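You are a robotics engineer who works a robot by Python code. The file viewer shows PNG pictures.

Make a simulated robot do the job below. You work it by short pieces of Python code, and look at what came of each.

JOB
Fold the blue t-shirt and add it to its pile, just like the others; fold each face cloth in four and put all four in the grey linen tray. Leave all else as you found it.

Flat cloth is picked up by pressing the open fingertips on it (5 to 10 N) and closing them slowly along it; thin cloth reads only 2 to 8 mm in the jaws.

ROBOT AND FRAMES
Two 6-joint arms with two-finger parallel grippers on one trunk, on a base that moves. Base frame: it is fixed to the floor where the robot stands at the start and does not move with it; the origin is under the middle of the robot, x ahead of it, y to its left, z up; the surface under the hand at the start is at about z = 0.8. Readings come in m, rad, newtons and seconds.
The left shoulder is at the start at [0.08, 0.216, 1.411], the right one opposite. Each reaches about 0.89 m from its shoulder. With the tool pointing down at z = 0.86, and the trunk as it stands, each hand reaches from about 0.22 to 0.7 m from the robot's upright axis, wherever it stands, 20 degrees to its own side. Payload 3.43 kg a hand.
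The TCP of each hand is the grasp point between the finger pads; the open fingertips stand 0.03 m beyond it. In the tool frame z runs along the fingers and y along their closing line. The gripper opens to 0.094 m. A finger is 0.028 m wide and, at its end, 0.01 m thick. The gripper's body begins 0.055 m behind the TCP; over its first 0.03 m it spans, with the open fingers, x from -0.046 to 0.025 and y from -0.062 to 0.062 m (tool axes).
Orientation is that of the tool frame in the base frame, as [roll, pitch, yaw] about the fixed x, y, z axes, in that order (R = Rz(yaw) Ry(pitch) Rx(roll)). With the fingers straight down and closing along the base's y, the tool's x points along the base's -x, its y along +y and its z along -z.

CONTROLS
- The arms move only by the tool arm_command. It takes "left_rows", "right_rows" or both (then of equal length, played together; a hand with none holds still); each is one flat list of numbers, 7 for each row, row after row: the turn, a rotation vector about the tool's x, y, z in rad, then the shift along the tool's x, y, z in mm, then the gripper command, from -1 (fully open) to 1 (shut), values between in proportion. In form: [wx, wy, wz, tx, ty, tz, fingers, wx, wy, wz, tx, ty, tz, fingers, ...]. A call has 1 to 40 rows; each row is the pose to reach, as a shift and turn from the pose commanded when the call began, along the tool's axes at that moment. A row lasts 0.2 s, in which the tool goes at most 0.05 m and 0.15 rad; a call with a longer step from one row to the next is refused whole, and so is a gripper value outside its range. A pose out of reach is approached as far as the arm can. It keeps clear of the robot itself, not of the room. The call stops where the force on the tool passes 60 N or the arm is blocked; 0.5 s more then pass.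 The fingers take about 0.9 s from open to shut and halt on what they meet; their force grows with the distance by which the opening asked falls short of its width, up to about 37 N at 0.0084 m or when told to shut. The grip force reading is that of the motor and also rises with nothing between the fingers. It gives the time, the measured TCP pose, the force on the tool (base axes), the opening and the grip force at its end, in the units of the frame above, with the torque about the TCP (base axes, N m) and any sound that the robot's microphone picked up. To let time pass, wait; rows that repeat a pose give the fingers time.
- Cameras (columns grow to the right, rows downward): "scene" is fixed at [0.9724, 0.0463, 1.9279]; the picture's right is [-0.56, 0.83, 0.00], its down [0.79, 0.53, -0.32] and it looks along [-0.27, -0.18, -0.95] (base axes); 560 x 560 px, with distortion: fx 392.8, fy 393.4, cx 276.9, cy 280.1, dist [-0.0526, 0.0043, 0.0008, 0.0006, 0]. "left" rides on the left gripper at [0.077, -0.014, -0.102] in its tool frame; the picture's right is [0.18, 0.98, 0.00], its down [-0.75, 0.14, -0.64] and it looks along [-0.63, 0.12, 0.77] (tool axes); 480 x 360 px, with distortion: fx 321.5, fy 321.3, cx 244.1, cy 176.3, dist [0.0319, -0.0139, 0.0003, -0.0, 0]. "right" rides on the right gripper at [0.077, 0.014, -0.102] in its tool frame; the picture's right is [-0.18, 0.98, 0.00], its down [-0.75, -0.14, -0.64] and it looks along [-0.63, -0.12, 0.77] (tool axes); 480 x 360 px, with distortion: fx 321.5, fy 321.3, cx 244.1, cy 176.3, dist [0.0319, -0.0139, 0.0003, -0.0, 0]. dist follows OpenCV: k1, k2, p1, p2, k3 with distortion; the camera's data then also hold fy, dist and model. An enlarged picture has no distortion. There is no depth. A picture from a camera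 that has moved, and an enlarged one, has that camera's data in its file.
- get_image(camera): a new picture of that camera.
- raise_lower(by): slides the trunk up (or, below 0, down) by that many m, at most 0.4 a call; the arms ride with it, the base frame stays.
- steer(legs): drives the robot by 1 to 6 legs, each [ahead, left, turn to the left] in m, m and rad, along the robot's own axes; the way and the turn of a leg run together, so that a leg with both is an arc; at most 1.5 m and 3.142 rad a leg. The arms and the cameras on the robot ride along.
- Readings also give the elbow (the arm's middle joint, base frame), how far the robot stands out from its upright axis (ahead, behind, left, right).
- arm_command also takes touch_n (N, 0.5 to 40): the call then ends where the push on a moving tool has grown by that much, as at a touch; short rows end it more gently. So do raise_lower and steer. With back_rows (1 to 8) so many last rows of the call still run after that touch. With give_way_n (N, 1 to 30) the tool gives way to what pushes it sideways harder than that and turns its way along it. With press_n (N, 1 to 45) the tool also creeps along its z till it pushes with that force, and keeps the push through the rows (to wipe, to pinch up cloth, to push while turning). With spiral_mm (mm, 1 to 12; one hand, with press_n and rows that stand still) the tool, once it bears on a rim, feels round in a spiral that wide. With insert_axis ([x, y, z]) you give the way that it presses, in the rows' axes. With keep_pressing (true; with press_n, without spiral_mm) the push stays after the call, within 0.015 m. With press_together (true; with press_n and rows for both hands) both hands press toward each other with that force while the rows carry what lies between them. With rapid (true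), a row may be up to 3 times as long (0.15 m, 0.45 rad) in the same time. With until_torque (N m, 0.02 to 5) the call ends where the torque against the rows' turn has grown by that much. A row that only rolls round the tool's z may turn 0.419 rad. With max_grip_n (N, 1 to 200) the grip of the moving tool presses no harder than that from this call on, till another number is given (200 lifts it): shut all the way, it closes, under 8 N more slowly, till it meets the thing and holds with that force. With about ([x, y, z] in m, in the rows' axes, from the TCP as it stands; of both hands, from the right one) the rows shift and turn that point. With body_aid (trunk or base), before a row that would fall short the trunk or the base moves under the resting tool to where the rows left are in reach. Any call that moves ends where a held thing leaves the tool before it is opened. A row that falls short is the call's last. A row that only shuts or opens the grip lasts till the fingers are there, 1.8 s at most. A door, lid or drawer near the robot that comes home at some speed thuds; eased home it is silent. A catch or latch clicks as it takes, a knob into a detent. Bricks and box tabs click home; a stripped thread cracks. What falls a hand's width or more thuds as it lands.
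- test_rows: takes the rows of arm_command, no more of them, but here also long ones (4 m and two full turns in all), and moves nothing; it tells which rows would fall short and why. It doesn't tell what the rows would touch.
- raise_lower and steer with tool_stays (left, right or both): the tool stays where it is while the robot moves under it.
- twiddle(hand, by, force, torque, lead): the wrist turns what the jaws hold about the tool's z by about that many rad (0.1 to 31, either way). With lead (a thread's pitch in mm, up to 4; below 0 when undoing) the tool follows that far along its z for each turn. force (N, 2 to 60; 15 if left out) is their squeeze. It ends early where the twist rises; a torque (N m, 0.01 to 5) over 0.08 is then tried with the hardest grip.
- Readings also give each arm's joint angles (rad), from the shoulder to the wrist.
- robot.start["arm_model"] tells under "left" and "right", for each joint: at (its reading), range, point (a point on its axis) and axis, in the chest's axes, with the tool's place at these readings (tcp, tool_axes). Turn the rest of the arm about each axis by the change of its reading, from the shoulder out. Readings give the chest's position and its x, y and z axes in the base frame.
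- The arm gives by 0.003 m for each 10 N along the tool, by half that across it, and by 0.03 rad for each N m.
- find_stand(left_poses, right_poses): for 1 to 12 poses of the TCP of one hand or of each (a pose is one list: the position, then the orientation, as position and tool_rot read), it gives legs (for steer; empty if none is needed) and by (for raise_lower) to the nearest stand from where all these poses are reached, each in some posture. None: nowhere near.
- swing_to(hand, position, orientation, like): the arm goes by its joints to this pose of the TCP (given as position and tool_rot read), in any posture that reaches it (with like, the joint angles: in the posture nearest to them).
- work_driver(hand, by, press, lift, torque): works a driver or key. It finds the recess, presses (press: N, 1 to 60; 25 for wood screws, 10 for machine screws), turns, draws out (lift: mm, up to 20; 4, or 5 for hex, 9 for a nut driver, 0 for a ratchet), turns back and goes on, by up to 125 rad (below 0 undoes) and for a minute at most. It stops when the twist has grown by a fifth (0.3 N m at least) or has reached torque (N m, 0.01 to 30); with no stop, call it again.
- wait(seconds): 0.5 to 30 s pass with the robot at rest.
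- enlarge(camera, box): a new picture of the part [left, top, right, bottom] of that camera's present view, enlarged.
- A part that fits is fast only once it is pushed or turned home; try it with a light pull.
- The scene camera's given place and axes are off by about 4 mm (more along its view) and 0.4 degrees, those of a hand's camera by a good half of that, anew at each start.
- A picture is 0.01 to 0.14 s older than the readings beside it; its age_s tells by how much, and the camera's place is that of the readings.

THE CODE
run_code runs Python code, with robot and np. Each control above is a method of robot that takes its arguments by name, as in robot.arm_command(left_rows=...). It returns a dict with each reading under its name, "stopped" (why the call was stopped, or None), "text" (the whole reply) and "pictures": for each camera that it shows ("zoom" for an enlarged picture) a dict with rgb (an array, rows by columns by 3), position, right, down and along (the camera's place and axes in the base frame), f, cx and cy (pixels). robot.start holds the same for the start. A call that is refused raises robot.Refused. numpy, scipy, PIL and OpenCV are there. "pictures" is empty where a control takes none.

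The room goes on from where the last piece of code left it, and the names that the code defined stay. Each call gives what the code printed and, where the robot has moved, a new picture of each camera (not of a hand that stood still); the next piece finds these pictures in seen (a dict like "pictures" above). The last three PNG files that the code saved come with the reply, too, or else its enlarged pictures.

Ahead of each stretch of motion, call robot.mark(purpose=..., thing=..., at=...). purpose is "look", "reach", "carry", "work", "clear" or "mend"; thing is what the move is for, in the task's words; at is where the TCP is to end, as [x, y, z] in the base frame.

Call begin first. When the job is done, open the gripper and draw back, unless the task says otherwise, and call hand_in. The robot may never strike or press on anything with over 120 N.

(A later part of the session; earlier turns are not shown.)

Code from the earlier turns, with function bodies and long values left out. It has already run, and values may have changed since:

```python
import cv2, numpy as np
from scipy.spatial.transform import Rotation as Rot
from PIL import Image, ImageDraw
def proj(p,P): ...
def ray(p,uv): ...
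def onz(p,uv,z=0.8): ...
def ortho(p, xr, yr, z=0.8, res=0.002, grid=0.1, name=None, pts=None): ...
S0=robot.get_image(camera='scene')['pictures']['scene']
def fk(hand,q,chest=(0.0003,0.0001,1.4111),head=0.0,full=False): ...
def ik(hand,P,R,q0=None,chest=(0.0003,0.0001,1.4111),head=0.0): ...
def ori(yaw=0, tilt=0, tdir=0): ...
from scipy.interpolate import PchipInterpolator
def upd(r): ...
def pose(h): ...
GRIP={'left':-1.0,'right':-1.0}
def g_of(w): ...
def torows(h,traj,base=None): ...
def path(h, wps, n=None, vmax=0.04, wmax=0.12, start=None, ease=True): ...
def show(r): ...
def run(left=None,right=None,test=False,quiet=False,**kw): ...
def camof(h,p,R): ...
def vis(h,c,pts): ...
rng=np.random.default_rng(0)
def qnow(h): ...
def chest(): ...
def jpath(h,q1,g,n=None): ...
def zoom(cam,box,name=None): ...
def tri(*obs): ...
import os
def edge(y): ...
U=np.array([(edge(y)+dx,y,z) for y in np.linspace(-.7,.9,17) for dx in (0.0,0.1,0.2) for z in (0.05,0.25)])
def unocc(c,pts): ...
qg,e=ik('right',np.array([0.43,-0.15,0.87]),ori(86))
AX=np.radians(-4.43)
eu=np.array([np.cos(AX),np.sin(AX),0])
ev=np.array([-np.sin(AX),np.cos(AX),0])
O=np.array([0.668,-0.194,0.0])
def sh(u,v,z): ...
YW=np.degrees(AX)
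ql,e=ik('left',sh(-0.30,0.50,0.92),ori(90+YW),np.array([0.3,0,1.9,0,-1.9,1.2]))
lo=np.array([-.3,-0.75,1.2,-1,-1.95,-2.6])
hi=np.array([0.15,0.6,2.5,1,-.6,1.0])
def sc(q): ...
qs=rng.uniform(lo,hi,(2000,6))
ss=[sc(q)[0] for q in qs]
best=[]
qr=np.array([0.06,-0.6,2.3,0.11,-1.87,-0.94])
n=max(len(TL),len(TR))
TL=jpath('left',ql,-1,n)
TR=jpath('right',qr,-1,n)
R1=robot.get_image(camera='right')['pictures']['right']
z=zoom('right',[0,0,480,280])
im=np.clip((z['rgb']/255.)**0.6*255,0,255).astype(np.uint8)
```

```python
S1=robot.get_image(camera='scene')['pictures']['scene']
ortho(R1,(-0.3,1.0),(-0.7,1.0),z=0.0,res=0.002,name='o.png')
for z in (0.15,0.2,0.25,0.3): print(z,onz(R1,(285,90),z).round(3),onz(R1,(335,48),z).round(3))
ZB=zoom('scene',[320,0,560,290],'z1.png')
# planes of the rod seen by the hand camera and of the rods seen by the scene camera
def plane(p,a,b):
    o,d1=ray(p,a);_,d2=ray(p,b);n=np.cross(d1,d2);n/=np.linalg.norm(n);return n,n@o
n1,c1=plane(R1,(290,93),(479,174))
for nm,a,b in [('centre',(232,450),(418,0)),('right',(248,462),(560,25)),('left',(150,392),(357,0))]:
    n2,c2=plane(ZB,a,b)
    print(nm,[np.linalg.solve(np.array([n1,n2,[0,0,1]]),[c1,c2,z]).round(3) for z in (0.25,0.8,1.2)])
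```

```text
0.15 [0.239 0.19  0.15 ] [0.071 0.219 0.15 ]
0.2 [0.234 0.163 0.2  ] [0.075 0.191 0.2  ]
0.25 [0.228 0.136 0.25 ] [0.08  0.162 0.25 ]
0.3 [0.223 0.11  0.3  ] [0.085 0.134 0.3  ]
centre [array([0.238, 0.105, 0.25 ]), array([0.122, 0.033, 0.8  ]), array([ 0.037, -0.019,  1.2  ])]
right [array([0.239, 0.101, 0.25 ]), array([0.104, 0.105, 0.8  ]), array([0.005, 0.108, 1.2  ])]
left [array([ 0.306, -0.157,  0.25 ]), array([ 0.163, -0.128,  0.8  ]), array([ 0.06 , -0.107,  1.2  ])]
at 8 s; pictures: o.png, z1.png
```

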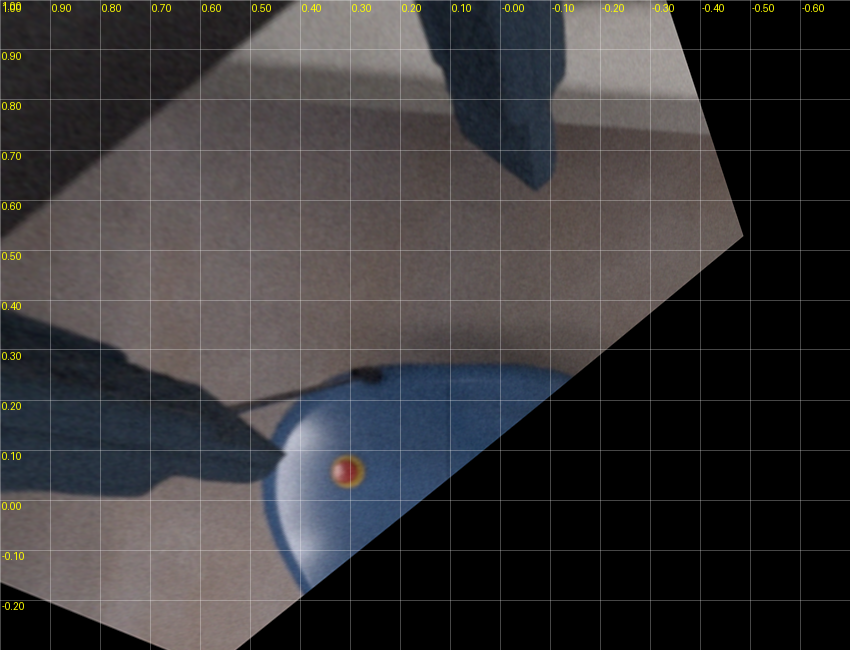

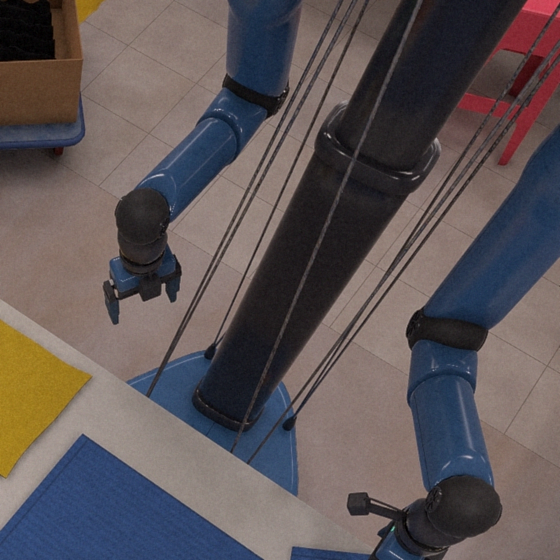

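```python
L2=robot.get_image(camera='left')['pictures']['left']
Za=zoom('scene',[410,260,510,360],'z1.png')
Zb=zoom('scene',[270,170,370,270],'z2.png')
ortho(L2,(0.25,0.65),(0.2,0.55),z=0.8,res=0.001,grid=0.05,name='a.png')
ortho(Za,(0.25,0.65),(0.2,0.55),z=0.8,res=0.001,grid=0.05,name='b.png')
def side(names,out):
    ims=[Image.open(n).copy() for n in names]; I=Image.new('RGB',(sum(i.width for i in ims),max(i.height for i in ims))); x=0
    for i in ims: I.paste(i,(x,0)); x+=i.width
    for n in names: os.remove(n)
    I.save(out)
side(['a.png','b.png'],'o.png')
```

```text
at 8 s; pictures: z1.png, z2.png, o.png
```

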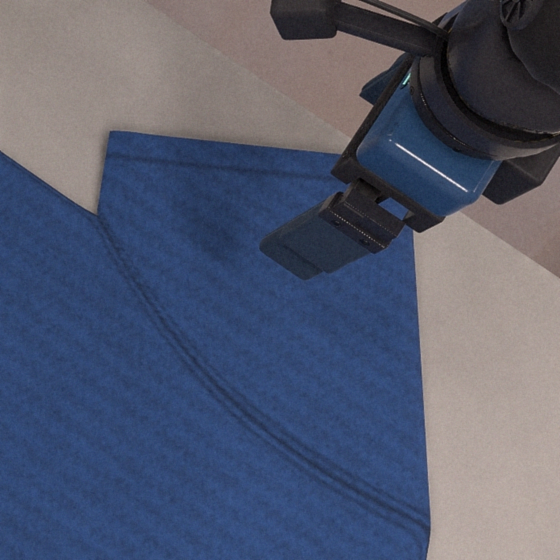

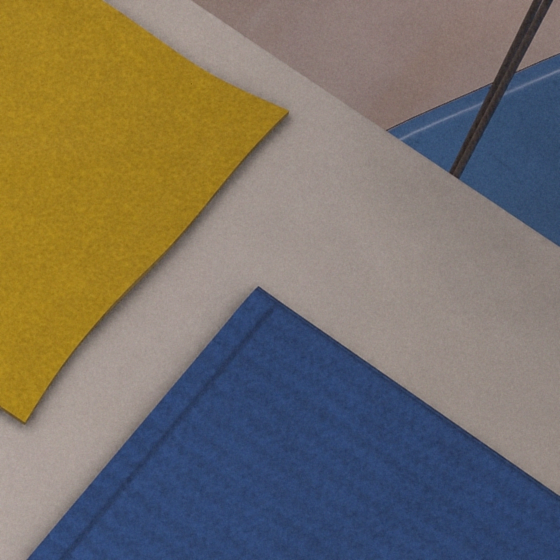

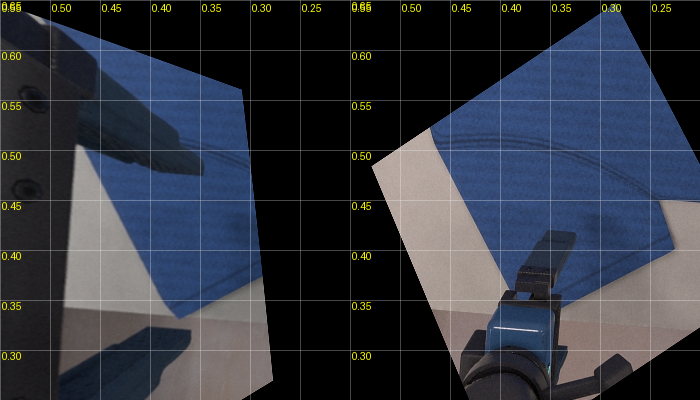

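```python
print(onz(Zb,(258,288)), onz(Zb,(192,0)),onz(Zb,(559,245)))
ZT=0.80
def tcp_from_tip(tip,R): return np.array(tip)-0.03*R[:,2]
def foldpath(p0,p1,H,yaw,tilts,tdir,n,g=1.0,hend=0.012):
    # fingertip goes from p0 to p1 (xy) over a rounded peak of height H; tilts: lean (deg, toward tdir) at s=0,.25,.5,.75,1
    out=[]
    for i in range(1,n+1):
        s=i/n; s=s-0.3*np.sin(2*np.pi*s)/(2*np.pi)
        x=s-0.25*np.sin(2*np.pi*s)/(2*np.pi)
        h=H*np.sin(np.pi*s)**1.0+hend*s
        R=ori(yaw,float(PchipInterpolator(np.linspace(0,1,len(tilts)),tilts)(s)),tdir)
        tip=np.array(p0)+(np.array(p1)-np.array(p0))*x; tip[2]+=h
        out.append((tcp_from_tip(tip,R),R,g))
    return out
def chk(h,T,base,zc,q=None):
    c=np.array([base[0],base[1],zc]); worst=0; ez=9; q=qnow(h) if q is None else q; Q=[]
    for p,R,g in T:
        q,e=ik(h,p,R,q,c,base[2]); worst=max(worst,e); ez=min(ez,fk(h,q,c,base[2],True)[2][2][2]); Q.append(q)
    Q=np.array(Q); return dict(err=round(worst,4),elbow_z=round(ez,3),qmin=Q.min(0).round(2),qmax=Q.max(0).round(2))
def as_now(T,base,zc):
    c0,h0=chest(); M=Rot.from_euler('z',h0-base[2]).as_matrix(); c=np.array([base[0],base[1],zc])
    return [(M@(p-c)+c0,M@R,g) for p,R,g in T]
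FL=foldpath(sh(-0.305,0.515,ZT),sh(0.02,0.515,ZT),0.115,90+YW,[0,12,10,0,-12],YW,16)
FR=foldpath(sh(-0.20,0.04,ZT),sh(-0.083,0.04,ZT),0.045,90+YW,[0,4,0,-12,-25],YW,16)
preL=(sh(-0.3275,0.515,0.84),ori(90+YW),0); preR=(sh(-0.22,0.04,0.84),ori(90+YW),0)
base=(0.14,0.09,AX)
for zc in (1.411,1.37,1.33):
    print(zc,chk('left',[preL]+FL,base,zc),chk('right',[preR]+FR,base,zc))
t=run(left=as_now([preL]+FL,base,1.411),right=as_now([preR]+FR,base,1.411),test=True)
```

```text
[ 0.41811963 -0.17242723  0.8       ] [ 0.27607311 -0.30774686  0.8       ] [ 0.2977856  -0.04227091  0.8       ]
1.411 {'err': np.float64(0.0), 'elbow_z': np.float64(1.047), 'qmin': array([ 0.11, -0.57,  0.81, -0.02, -1.9 ,  1.19]), 'qmax': array([ 0.38,  0.59,  2.28,  0.06, -1.54,  1.47])} {'err': np.float64(0.0), 'elbow_z': np.float64(1.047), 'qmin': array([-0.05, -0.3 ,  1.09, -0.  , -1.95, -1.54]), 'qmax': array([-0.03,  0.39,  1.97,  0.01, -1.64, -1.52])}
1.37 {'err': np.float64(0.0037), 'elbow_z': np.float64(1.006), 'qmin': array([ 0.11, -0.58,  1.  , -0.02, -2.01,  1.19]), 'qmax': array([ 0.38,  0.56,  2.39,  0.06, -1.67,  1.46])} {'err': np.float64(0.0172), 'elbow_z': np.float64(1.006), 'qmin': array([-0.05, -0.29,  1.2 , -0.  , -2.01, -1.54]), 'qmax': array([-0.03,  0.38,  2.08,  0.01, -1.77, -1.52])}
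1.33 {'err': np.float64(0.0317), 'elbow_z': np.float64(0.966), 'qmin': array([ 0.11, -0.57,  1.14, -0.02, -2.01,  1.19]), 'qmax': array([ 0.38,  0.55,  2.5 ,  0.07, -1.81,  1.46])} {'err': np.float64(0.0492), 'elbow_z': np.float64(0.966), 'qmin': array([-0.05, -0.27,  1.22, -0.  , -2.01, -1.54]), 'qmax': array([-0.03,  0.41,  2.19,  0.01, -1.9 , -1.52])}
left hand would fall short: row 1, 2, 3, 4, 5 (row 1: the arm would meet the robot's body; short by 0.05 m and 0.017 rad; another posture of the arm reaches the last pose; with body_aid the robot looks for a place from which the rows are in reach)
at 8 s; pictures: scene
```

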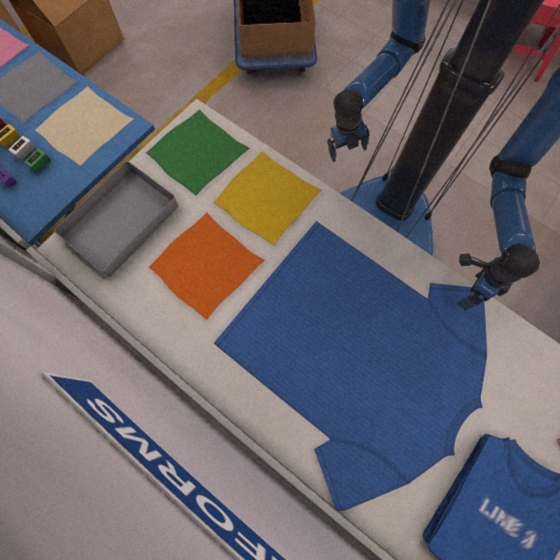

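```python
def tst(left=None,right=None):
    a={}
    if left and right:
        n=max(len(left),len(right)); left=left+[left[-1]]*(n-len(left)); right=right+[right[-1]]*(n-len(right))
    if left: a['left_rows']=torows('left',left)
    if right: a['right_rows']=torows('right',right)
    return robot.test_rows(**a)['text'][:330]
for base in [(0.14,0.13,AX),(0.145,0.16,AX),(0.145,0.19,AX),(0.12,0.12,AX),(0.10,0.09,AX)]:
    print(base,tst(left=as_now([preL]+FL,base,1.411),right=as_now([preR]+FR,base,1.411)))
```

```text
(0.14, 0.13, np.float64(-0.07731808586334879)) every row is in reach
(0.145, 0.16, np.float64(-0.07731808586334879)) every row is in reach
(0.145, 0.19, np.float64(-0.07731808586334879)) every row is in reach
(0.12, 0.12, np.float64(-0.07731808586334879)) every row is in reach
(0.1, 0.09, np.float64(-0.07731808586334879)) left hand would fall short: row 17 (row 17: the arm is stretched; short by 0.004 m and 0.0 rad; the last pose is in reach with the trunk moved by -0.15 m; with body_aid the robot looks for a place from which the rows are in reach)
at 8 s; pictures: scene
```

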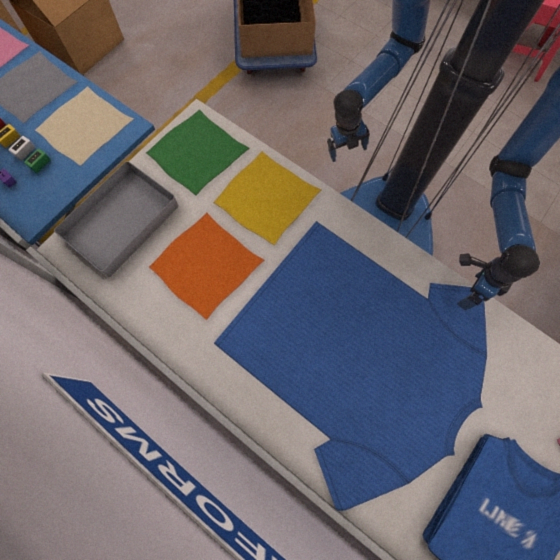

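```python
robot.mark(purpose='reach',thing='blue t-shirt',at=[float(x) for x in preL[0]])
r=upd(robot.steer(legs=[[0.134,0.141,-0.075]],tool_stays='left'))
print(r['text'])
```

```text
time: 12.4
left_position: [0.4091, 0.3252, 0.9194]
left_tool_rot: [-3.138, -0.002, -1.653]
left_wrist_force: [1.6, -2.3, 0.0]
left_wrist_torque: [0.4, 0.15, 0.02]
left_finger_gap: 0.0939
left_gripper_force: 0.1
left_joint angles: [-0.035, -0.504, 0.0, 2.344, 0.002, -1.836, 1.6]
left_elbow: [0.094, 0.36, 1.076]
right_position: [0.3156, -0.079, 0.8947]
right_tool_rot: [2.944, -0.01, -2.314]
right_wrist_force: [0.8, -1.4, -0.6]
right_wrist_torque: [0.24, 0.03, 0.07]
right_finger_gap: 0.0939
right_gripper_force: 0.0
right_joint angles: [0.058, -0.6, 0.0, 2.302, 0.11, -1.868, -0.939]
right_elbow: [0.03, -0.062, 1.091]
trunk travel left (down, up): [-0.743, 0.097]
robot x, y, heading: [0.1398, 0.1374, -0.081]
stands out: [0.32, 0.41, 0.38, 0.38]
chest position: [0.1397, 0.1363, 1.4111]
chest axes: [[0.997, -0.0777, -0.0003], [0.0777, 0.997, -0.0004], [0.0003, 0.0004, 1.0]]
at 12 s; pictures: scene, right
```

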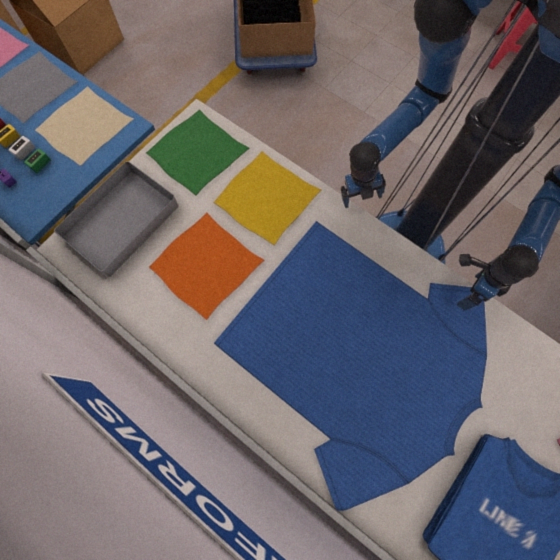

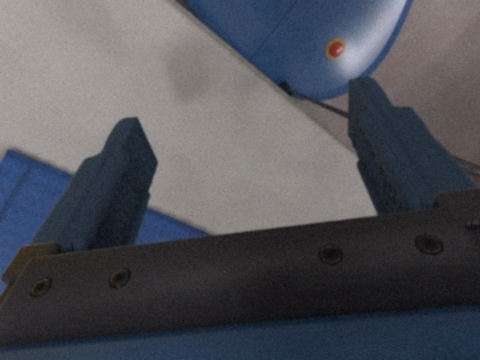

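```python
def both(wl,wr,**kw):
    a=path('left',wl,**kw); b=path('right',wr,**kw); n=max(len(a),len(b))
    return path('left',wl,n=n,**kw),path('right',wr,n=n,**kw)
R90=ori(90+YW)
wL,wR=0.045,0.04
preL=(sh(-0.3275,0.515,0.842),R90,g_of(wL)); preR=(sh(-0.22,0.04,0.842),R90,g_of(wR))
TL,TR=both([(preL[0]+[0.003,0,0.03],R90,g_of(wL)),preL],[(preR[0]+[-0.012,-0.006,0.025],R90,g_of(wR)),preR])
print(len(TL),tst(TL,TR))
robot.mark(purpose='reach',thing='blue t-shirt',at=[float(x) for x in preL[0]])
r=run(TL,TR)
def still(h,n,g=None):
    p,R=pose(h); return [(p,R,GRIP[h] if g is None else g)]*n
r=run(still('left',6),still('right',6),press_n=7)
print(r['text'])
```

```text
9 every row is in reach
{'time': 14.7, 'stopped': None, 'left_position': [0.3811, 0.3441, 0.8416], 'left_tool_rot': [3.138, 0.004, -1.653], 'left_wrist_force': [0.3, -0.8, 1.4], 'left_finger_gap': 0.0447, 'left_elbow': [0.065, 0.346, 1.09], 'right_position': [0.4516, -0.1376, 0.8418], 'right_tool_rot': [3.138, 0.004, -1.651], 'right_wrist_force': [1.0, 0.5, 0.8], 'right_finger_gap': 0.0402, 'right_elbow': [0.139, -0.072, 1.053]}
{'time': 16.2, 'stopped': None, 'left_position': [0.3805, 0.3443, 0.8349], 'left_tool_rot': [3.138, 0.004, -1.653], 'left_wrist_force': [1.4, -2.5, 2.7], 'left_finger_gap': 0.0447, 'left_elbow': [0.066, 0.3461, 1.089], 'right_position': [0.4515, -0.1378, 0.8321], 'right_tool_rot': [-3.142, 0.005, -1.651], 'right_wrist_force': [-0.5, -0.4, 4.4], 'right_finger_gap': 0.0402, 'right_elbow': [0.139, -0.072, 1.053]}
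time: 16.2
left_position: [0.3805, 0.3443, 0.8349]
left_tool_rot: [3.138, 0.004, -1.653]
left_wrist_force: [1.4, -2.5, 2.7]
left_mean force: [-0.09, -2.42, 1.4]
left_wrist_torque: [0.45, 0.14, 0.26]
left_finger_gap: 0.0447
left_gripper_force: 0.1
left_joint angles: [0.072, -0.588, 0.0, 2.121, -0.003, -1.536, 1.496]
left_elbow: [0.066, 0.3461, 1.089]
right_position: [0.4515, -0.1378, 0.8321]
right_tool_rot: [-3.142, 0.005, -1.651]
right_wrist_force: [-0.5, -0.4, 4.4]
right_mean force: [0.26, 0.03, 1.33]
right_wrist_torque: [0.15, -0.05, 0.06]
right_finger_gap: 0.0402
right_gripper_force: 0.0
right_joint angles: [0.133, -0.279, 0.0, 1.916, 0.005, -1.639, -1.7]
right_elbow: [0.139, -0.072, 1.053]
left joints allow a turn about the tool's z of: [4.363, -1.396]
right joints allow a turn about the tool's z of: [4.712, -1.222]
trunk travel left (down, up): [-0.743, 0.097]
robot x, y, heading: [0.1397, 0.1374, -0.081]
stands out: [0.38, 0.41, 0.38, 0.38]
chest position: [0.1389, 0.136, 1.4112]
chest axes: [[0.997, -0.0777, 0.0003], [0.0777, 0.997, -0.0002], [-0.0002, 0.0002, 1.0]]
at 16 s; pictures: scene, right, left
```

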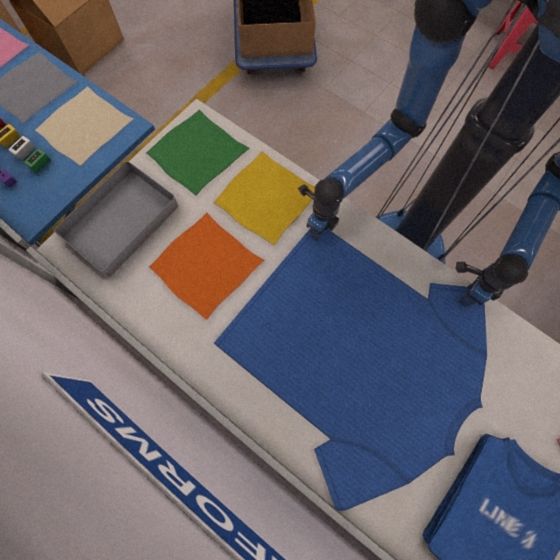

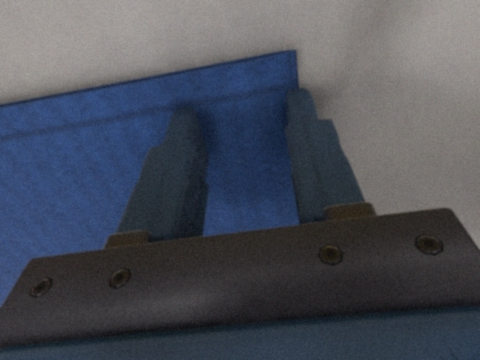

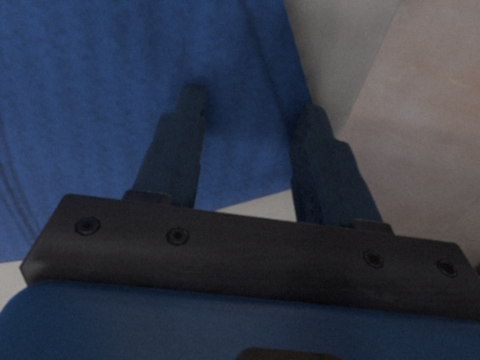

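```python
def pinchrows(h,w,shift,n=7,pre=3,post=2):
    p,R=pose(h); T=[(p,R,g_of(w))]*pre
    for i in range(1,n+1):
        s=i/n; T.append((p+np.array(shift)*s,R,g_of(w*(1-s))))
    return T+[T[-1]]*post
robot.mark(purpose='work',thing='blue t-shirt',at=[float(x) for x in sh(-0.305,0.515,0.833)])
r=run(pinchrows('left',wL,eu*0.019),pinchrows('right',wR,eu*0.017),press_n=8)
print(r['text'])
```

```text
{'time': 19.1, 'stopped': None, 'left_position': [0.3983, 0.3434, 0.8326], 'left_tool_rot': [3.138, 0.002, -1.648], 'left_wrist_force': [-2.1, -1.8, 7.2], 'left_finger_gap': 0.0034, 'left_elbow': [0.084, 0.346, 1.08], 'right_position': [0.4665, -0.1384, 0.8319], 'right_tool_rot': [-3.138, 0.0, -1.651], 'right_wrist_force': [-2.2, 0.6, 7.2], 'right_finger_gap': 0.0057, 'right_elbow': [0.154, -0.076, 1.05]}
time: 19.1
left_position: [0.3983, 0.3434, 0.8326]
left_tool_rot: [3.138, 0.002, -1.648]
left_wrist_force: [-2.1, -1.8, 7.2]
left_mean force: [-1.85, -2.32, 6.37]
left_wrist_torque: [0.44, 0.07, 0.08]
left_finger_gap: 0.0034
left_gripper_force: 37.0
left_joint angles: [0.07, -0.532, 0.0, 2.086, -0.002, -1.557, 1.503]
left_elbow: [0.084, 0.346, 1.08]
right_position: [0.4665, -0.1384, 0.8319]
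right_tool_rot: [-3.138, 0.0, -1.651]
right_wrist_force: [-2.2, 0.6, 7.2]
right_mean force: [-2.17, 0.86, 7.68]
right_wrist_torque: [0.03, 0.08, 0.07]
right_finger_gap: 0.0057
right_gripper_force: 4.1
right_joint angles: [0.119, -0.237, 0.0, 1.881, 0.0, -1.642, -1.688]
right_elbow: [0.154, -0.076, 1.05]
left joints allow a turn about the tool's z of: [4.363, -1.396]
right joints allow a turn about the tool's z of: [4.712, -1.222]
trunk travel left (down, up): [-0.743, 0.097]
robot x, y, heading: [0.1397, 0.1374, -0.081]
stands out: [0.4, 0.41, 0.38, 0.38]
chest position: [0.1375, 0.1357, 1.4111]
chest axes: [[0.997, -0.0777, 0.0013], [0.0777, 0.997, 0.0002], [-0.0013, -0.0001, 1.0]]
at 19 s; pictures: scene, right, left
```

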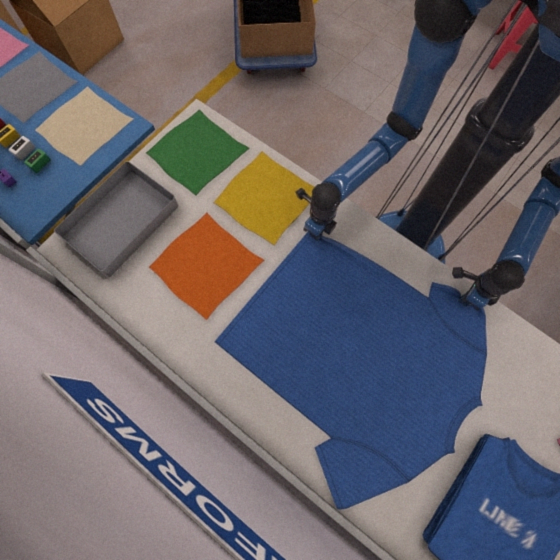

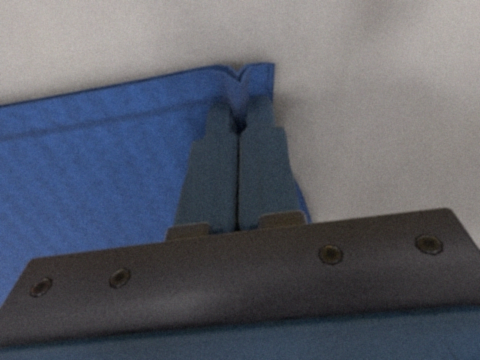

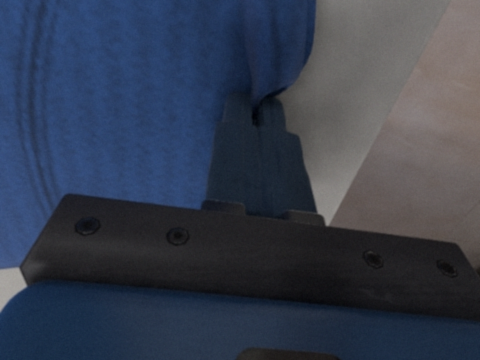

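```python
r=robot.get_image(camera='right'); print({k:v for k,v in r.items() if k not in('pictures',)})
zoom('right',[160,40,340,175],'z1.png'); zoom('left',[170,30,350,165],'z2.png')
def smap(xr,yr,z=0.803,res=0.001,name='o.png',grid=0.05,pts=None):
    cs=np.array([(x,y,z) for x in xr for y in yr]); uv=proj(S0,cs); lo=np.clip(uv.min(0),0,560); hi=np.clip(uv.max(0),0,560)
    Z=zoom('scene',[lo[0],lo[1],hi[0],hi[1]]); ortho(Z,xr,yr,z=z,res=res,grid=grid,name=name,pts=pts); return Z
Z=smap((0.25,1.15),(-0.3,0.6))
```

```text
{'stopped': None, 'text': 'taken', 'taken': ''}
at 19 s; pictures: z1.png, z2.png, o.png
```

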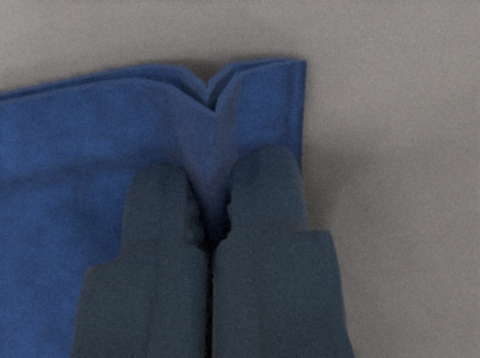

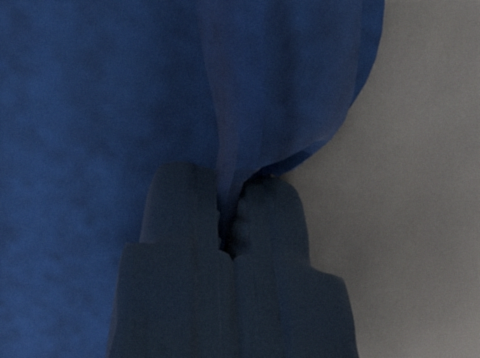

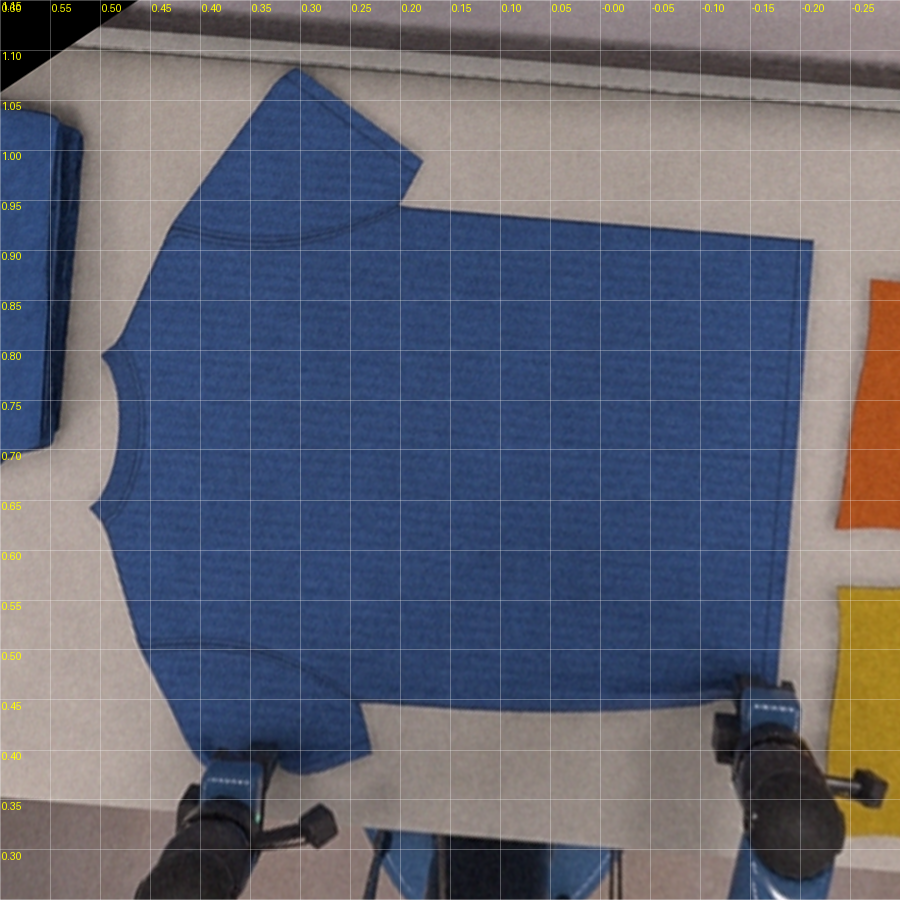

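```python
O=np.array([0.664,-0.194,0.0])
def tip(h):
    p,R=pose(h); return p+0.03*R[:,2]
def uv_of(p): d=np.array(p)[:2]-O[:2]; return np.round([d@eu[:2],d@ev[:2]],4)
FL=foldpath(tip('left')+[0,0,0.001],sh(0.022,0.515,0.803),0.12,90+YW,[0,12,10,0,-12],YW,16,hend=0.016)
FR=foldpath(tip('right')+[0,0,0.001],sh(-0.08,0.04,0.803),0.048,90+YW,[0,4,0,-12,-25],YW,16,hend=0.016)
print(tst(FL,FR))
robot.mark(purpose='work',thing='blue t-shirt',at=[float(x) for x in FL[-1][0]])
r=run(FL,FR); print(r['left_gripper_force'],r['right_gripper_force'])
Z=smap((0.25,1.15),(-0.3,0.6))
```

```text
every row is in reach
{'time': 22.9, 'stopped': None, 'left_position': [0.7333, 0.3169, 0.847], 'left_tool_rot': [2.939, -0.003, -1.644], 'left_wrist_force': [-0.6, -1.9, -0.5], 'left_finger_gap': 0.0034, 'left_elbow': [0.465, 0.332, 1.129], 'right_position': [0.6014, -0.1487, 0.8434], 'right_tool_rot': [2.707, -0.002, -1.648], 'right_wrist_force': [2.7, -0.7, 0.3], 'right_finger_gap': 0.0039, 'right_elbow': [0.377, -0.111, 1.093]}
36.6 36.5
at 23 s; pictures: scene, right, left, o.png
```

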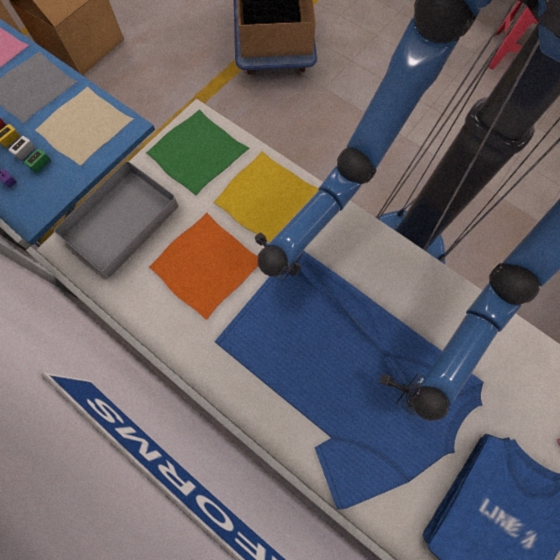

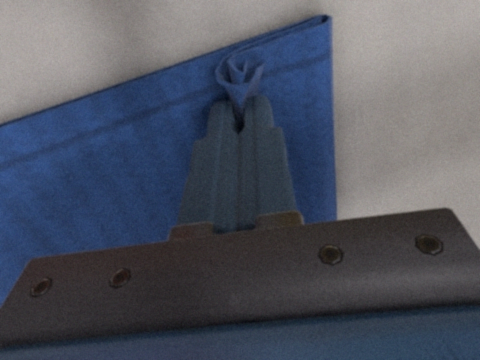

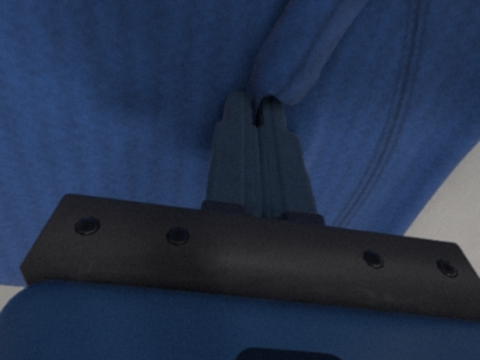

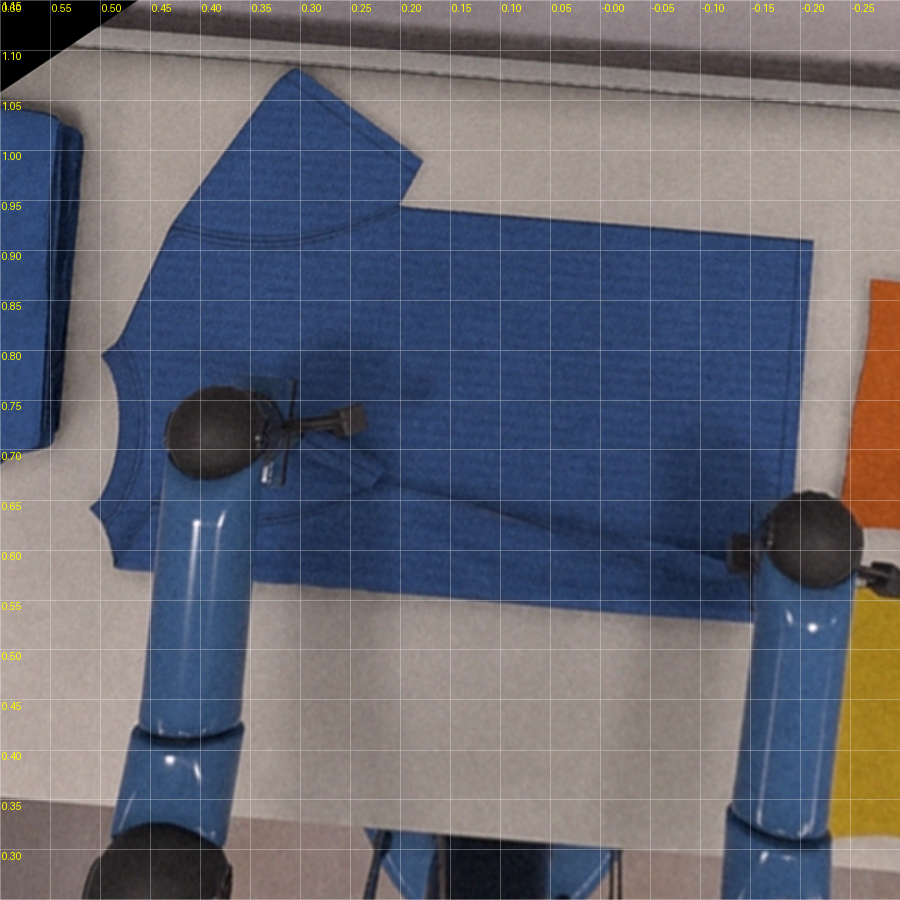

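```python
def W(tipxyz,yaw,tilt,tdir,w):
    R=ori(yaw,tilt,tdir); return (tcp_from_tip(tipxyz,R),R,g_of(w))
Y9=90+YW
def release(u0,v,t0,t1,z=0.817):
    return [W(sh(u0+0.006,v,z),Y9,t0,YW,0.015),W(sh(u0+0.014,v,z),Y9,t0,YW,0.03),W(sh(u0+0.02,v,z),Y9,t0*.8+t1*.2,YW,0.03),
            W(sh(u0+0.034,v,z),Y9,t0*.6+t1*.4,YW,0.03),W(sh(u0+0.05,v,z+0.001),Y9,t0*.4+t1*.6,YW,0.03),W(sh(u0+0.064,v,z+0.008),Y9,t0*.2+t1*.8,YW,0.03),W(sh(u0+0.07,v,z+0.028),Y9,t1,YW,0.035)]
TL=release(0.022,0.515,-12,0); TR=release(-0.08,0.04,-25,-8)
eL=W(sh(-0.095,0.55,0.86),Y9,0,YW,0.045); eR=W(sh(-0.095,0.10,0.86),Y9,0,YW,0.045)
TL+=path('left',[W(sh(0.05,0.525,0.875),Y9,0,YW,0.04),eL],n=7,start=TL[-1]); TR+=path('right',[W(sh(-0.03,0.06,0.87),Y9,-3,YW,0.04),eR],n=7,start=TR[-1])
print(tst(TL,TR))
robot.mark(purpose='clear',thing='blue t-shirt',at=[float(x) for x in eL[0]])
r=run(TL,TR)
Z=smap((0.25,1.15),(-0.3,0.6))
```

```text
every row is in reach
{'time': 26.8, 'stopped': None, 'left_position': [0.6117, 0.3622, 0.8899], 'left_tool_rot': [-3.14, 0.0, -1.653], 'left_wrist_force': [1.3, -1.4, -1.4], 'left_finger_gap': 0.0437, 'left_elbow': [0.295, 0.347, 1.052], 'right_position': [0.5775, -0.0874, 0.8897], 'right_tool_rot': [3.136, 0.003, -1.648], 'right_wrist_force': [1.4, -0.3, -1.3], 'right_finger_gap': 0.0449, 'right_elbow': [0.262, -0.086, 1.052]}
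at 27 s; pictures: scene, right, left, o.png
```

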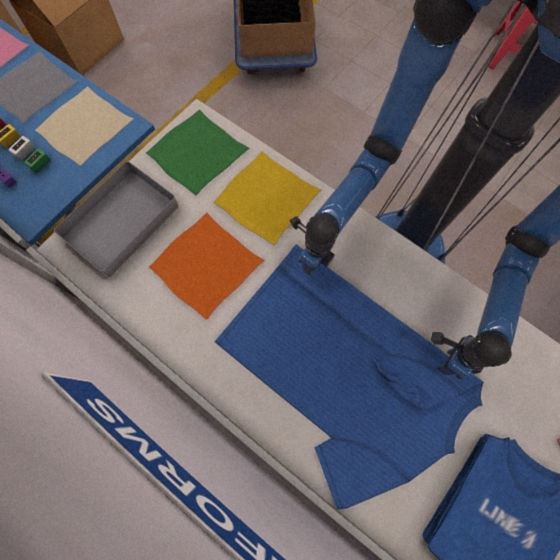

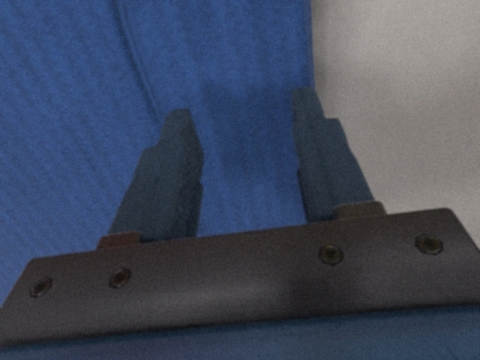

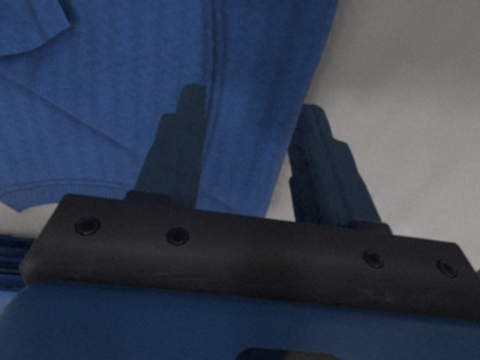

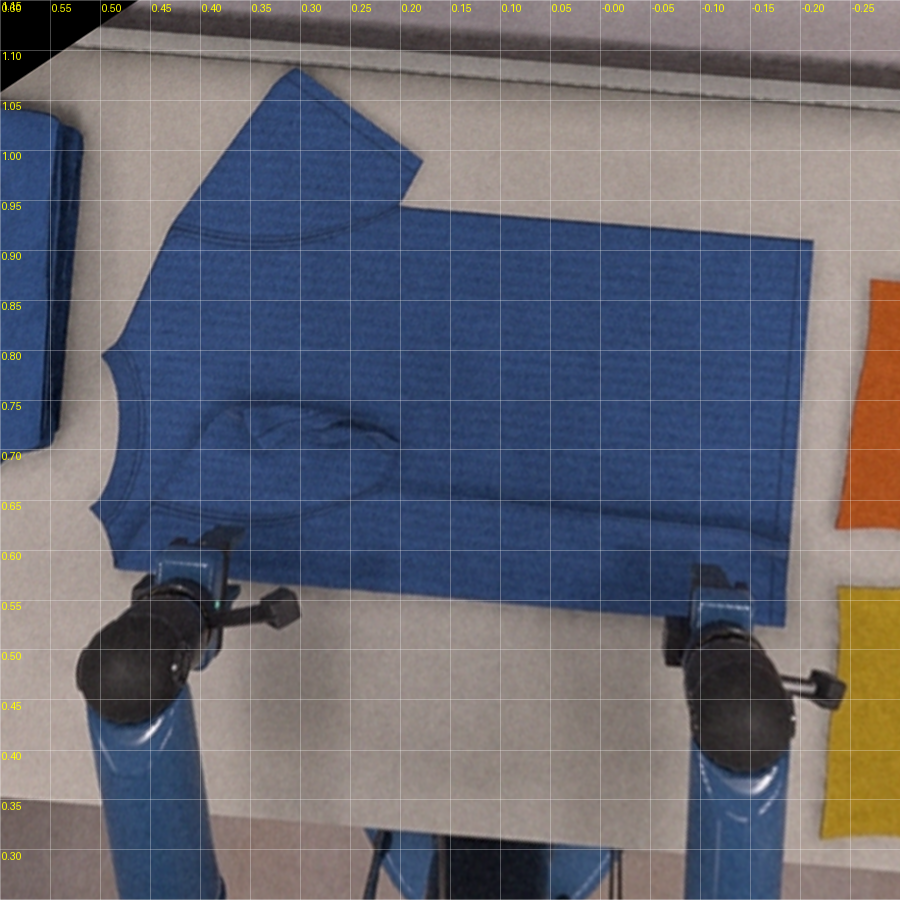

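```python
def enh(Z,name,g=1.6):
    im=Z['rgb'].astype(float); Image.fromarray(np.clip(im*g,0,255).astype(np.uint8)).save(name)
enh(zoom('scene',[355,330,455,430]),'z1.png'); enh(zoom('scene',[255,230,355,330]),'z2.png')
for D in (0.19,0.21):
  for vl in (0.55,0.52):
    TL=[W(sh(-0.095-D*s,vl,0.803),Y9,0,YW,0.045) for s in np.linspace(0,1,8)]; TR=[W(sh(-0.095-D*s,0.10,0.803),Y9,0,YW,0.045) for s in np.linspace(0,1,8)]
    print(D,vl,tst(TL,TR))
```

```text
0.19 0.55 every row is in reach
0.19 0.52 every row is in reach
0.21 0.55 every row is in reach
0.21 0.52 every row is in reach
at 27 s; pictures: scene, z1.png, z2.png
```

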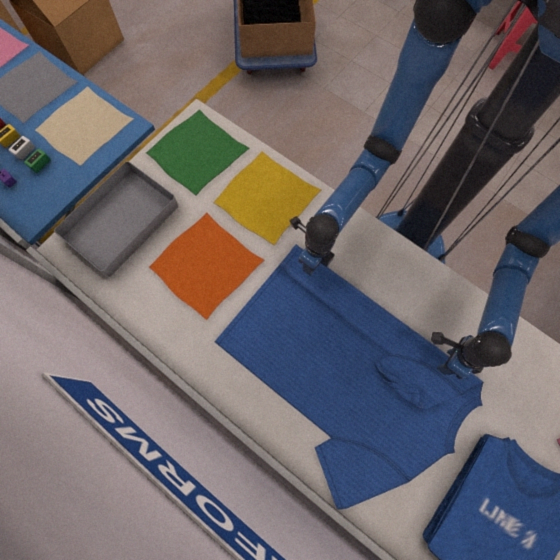

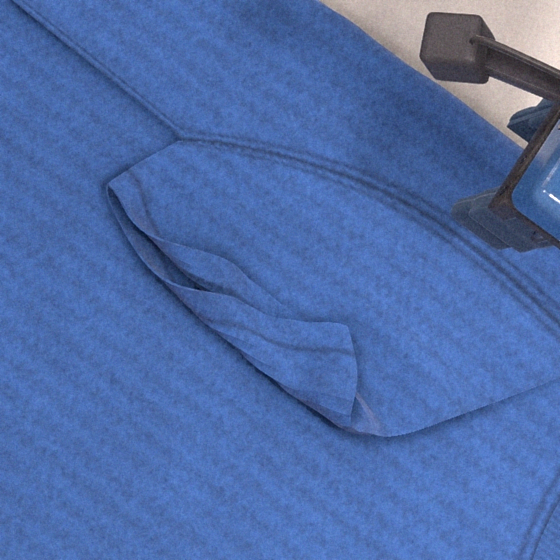

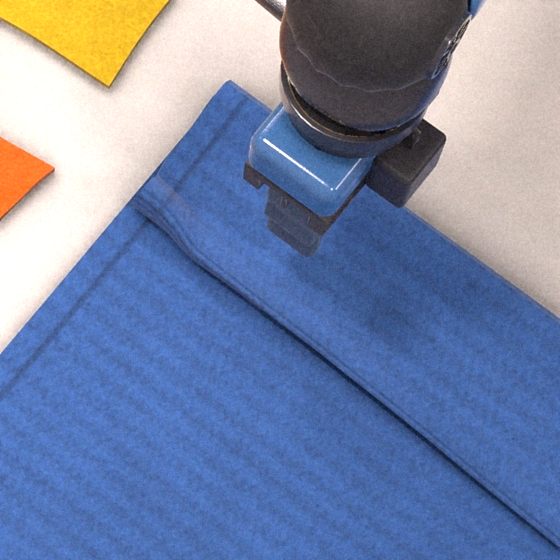

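```python
dL=W(sh(-0.097,0.55,0.811),Y9,0,YW,0.045); dR=W(sh(-0.097,0.10,0.811),Y9,0,YW,0.045)
robot.mark(purpose='reach',thing='blue t-shirt',at=[float(x) for x in dL[0]])
r=run(*both([dL],[dR]))
def slide(h,d,n,pre=0,ease=True):
    p,R=pose(h); T=[(p,R,GRIP[h])]*pre
    for i in range(1,n+1):
        s=i/n; s=s-(0.5*np.sin(2*np.pi*s)/(2*np.pi) if ease else 0); T.append((p+np.array(d)*s,R,GRIP[h]))
    return T
robot.mark(purpose='work',thing='blue t-shirt',at=[float(x) for x in dL[0]-0.205*eu])
r=run(slide('left',-0.06*eu,5,pre=5),slide('right',-0.06*eu,5,pre=5),press_n=6)
Z=smap((0.25,1.15),(-0.3,0.6))
```

```text
{'time': 27.9, 'stopped': None, 'left_position': [0.6096, 0.3621, 0.8413], 'left_tool_rot': [-3.142, 0.0, -1.653], 'left_wrist_force': [0.6, -1.1, -0.6], 'left_finger_gap': 0.0437, 'left_elbow': [0.29, 0.347, 1.051], 'right_position': [0.5749, -0.0867, 0.8417], 'right_tool_rot': [3.138, -0.002, -1.649], 'right_wrist_force': [1.1, -0.8, -1.0], 'right_finger_gap': 0.0449, 'right_elbow': [0.256, -0.086, 1.051]}
{'time': 30.4, 'stopped': None, 'left_position': [0.5514, 0.3664, 0.8348], 'left_tool_rot': [3.138, 0.002, -1.644], 'left_wrist_force': [2.8, -2.9, 5.7], 'left_finger_gap': 0.0435, 'left_elbow': [0.233, 0.344, 1.047], 'right_position': [0.5166, -0.0826, 0.8345], 'right_tool_rot': [-3.14, -0.002, -1.649], 'right_wrist_force': [6.0, -0.9, 6.7], 'right_finger_gap': 0.0448, 'right_elbow': [0.197, -0.085, 1.047]}
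at 30 s; pictures: scene, right, left, o.png
```

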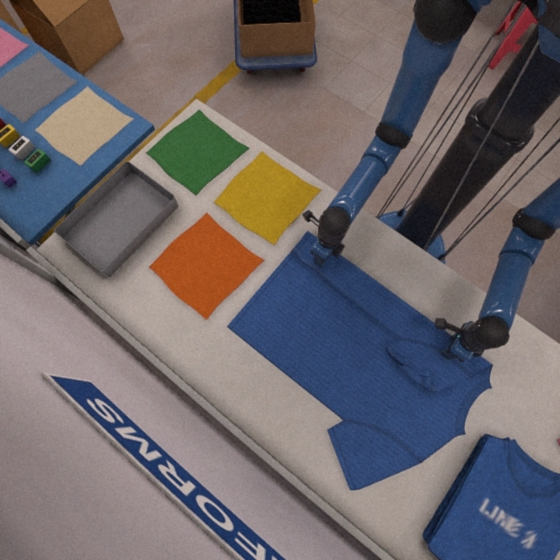

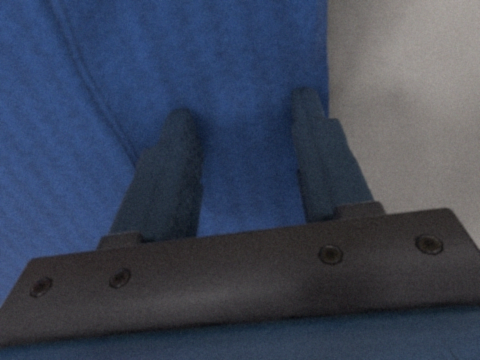

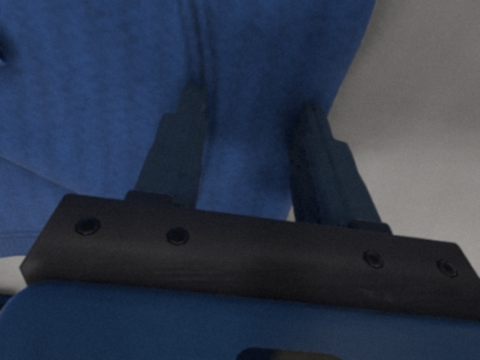

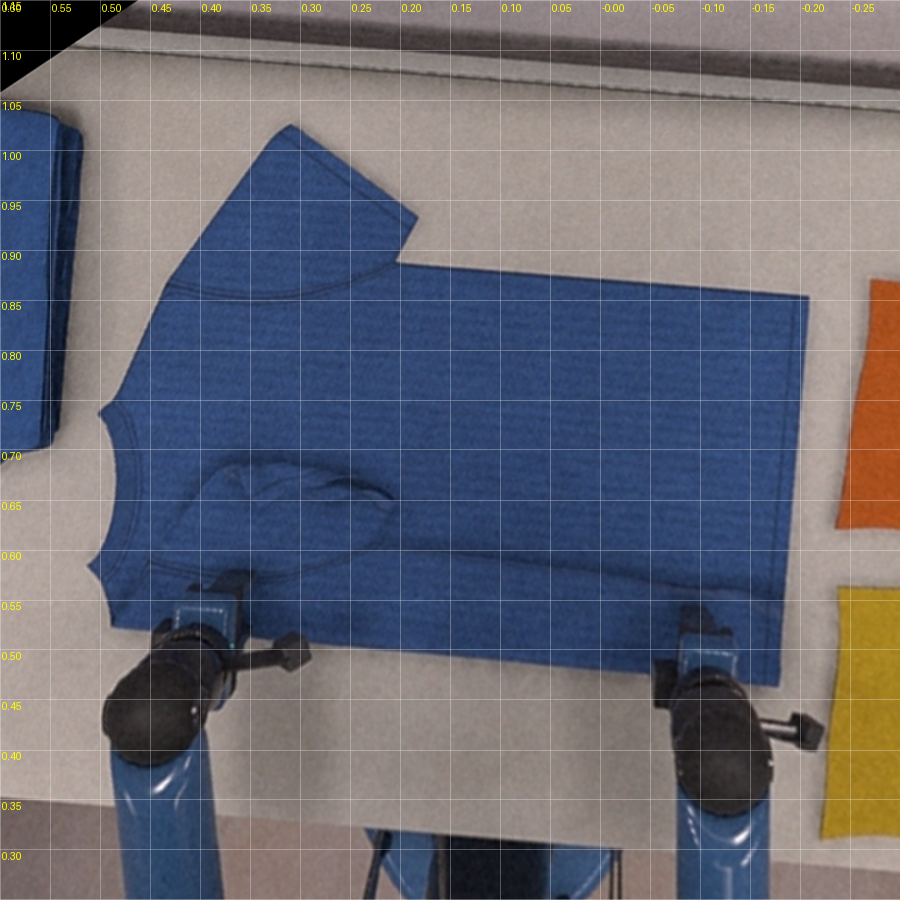

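```python
r=run(slide('left',-0.142*eu,8),slide('right',-0.142*eu,8),press_n=6)
Z=smap((0.25,1.0),(-0.3,0.6))
```

```text
{'time': 32.5, 'stopped': None, 'left_position': [0.41, 0.3777, 0.8349], 'left_tool_rot': [3.138, 0.002, -1.644], 'left_wrist_force': [3.7, -2.6, 4.9], 'left_finger_gap': 0.0435, 'left_elbow': [0.098, 0.319, 1.075], 'right_position': [0.3751, -0.072, 0.8346], 'right_tool_rot': [3.142, -0.002, -1.651], 'right_wrist_force': [5.2, 0.6, 6.2], 'right_finger_gap': 0.0448, 'right_elbow': [0.0591, -0.097, 1.077]}
at 33 s; pictures: scene, right, left, o.png
```

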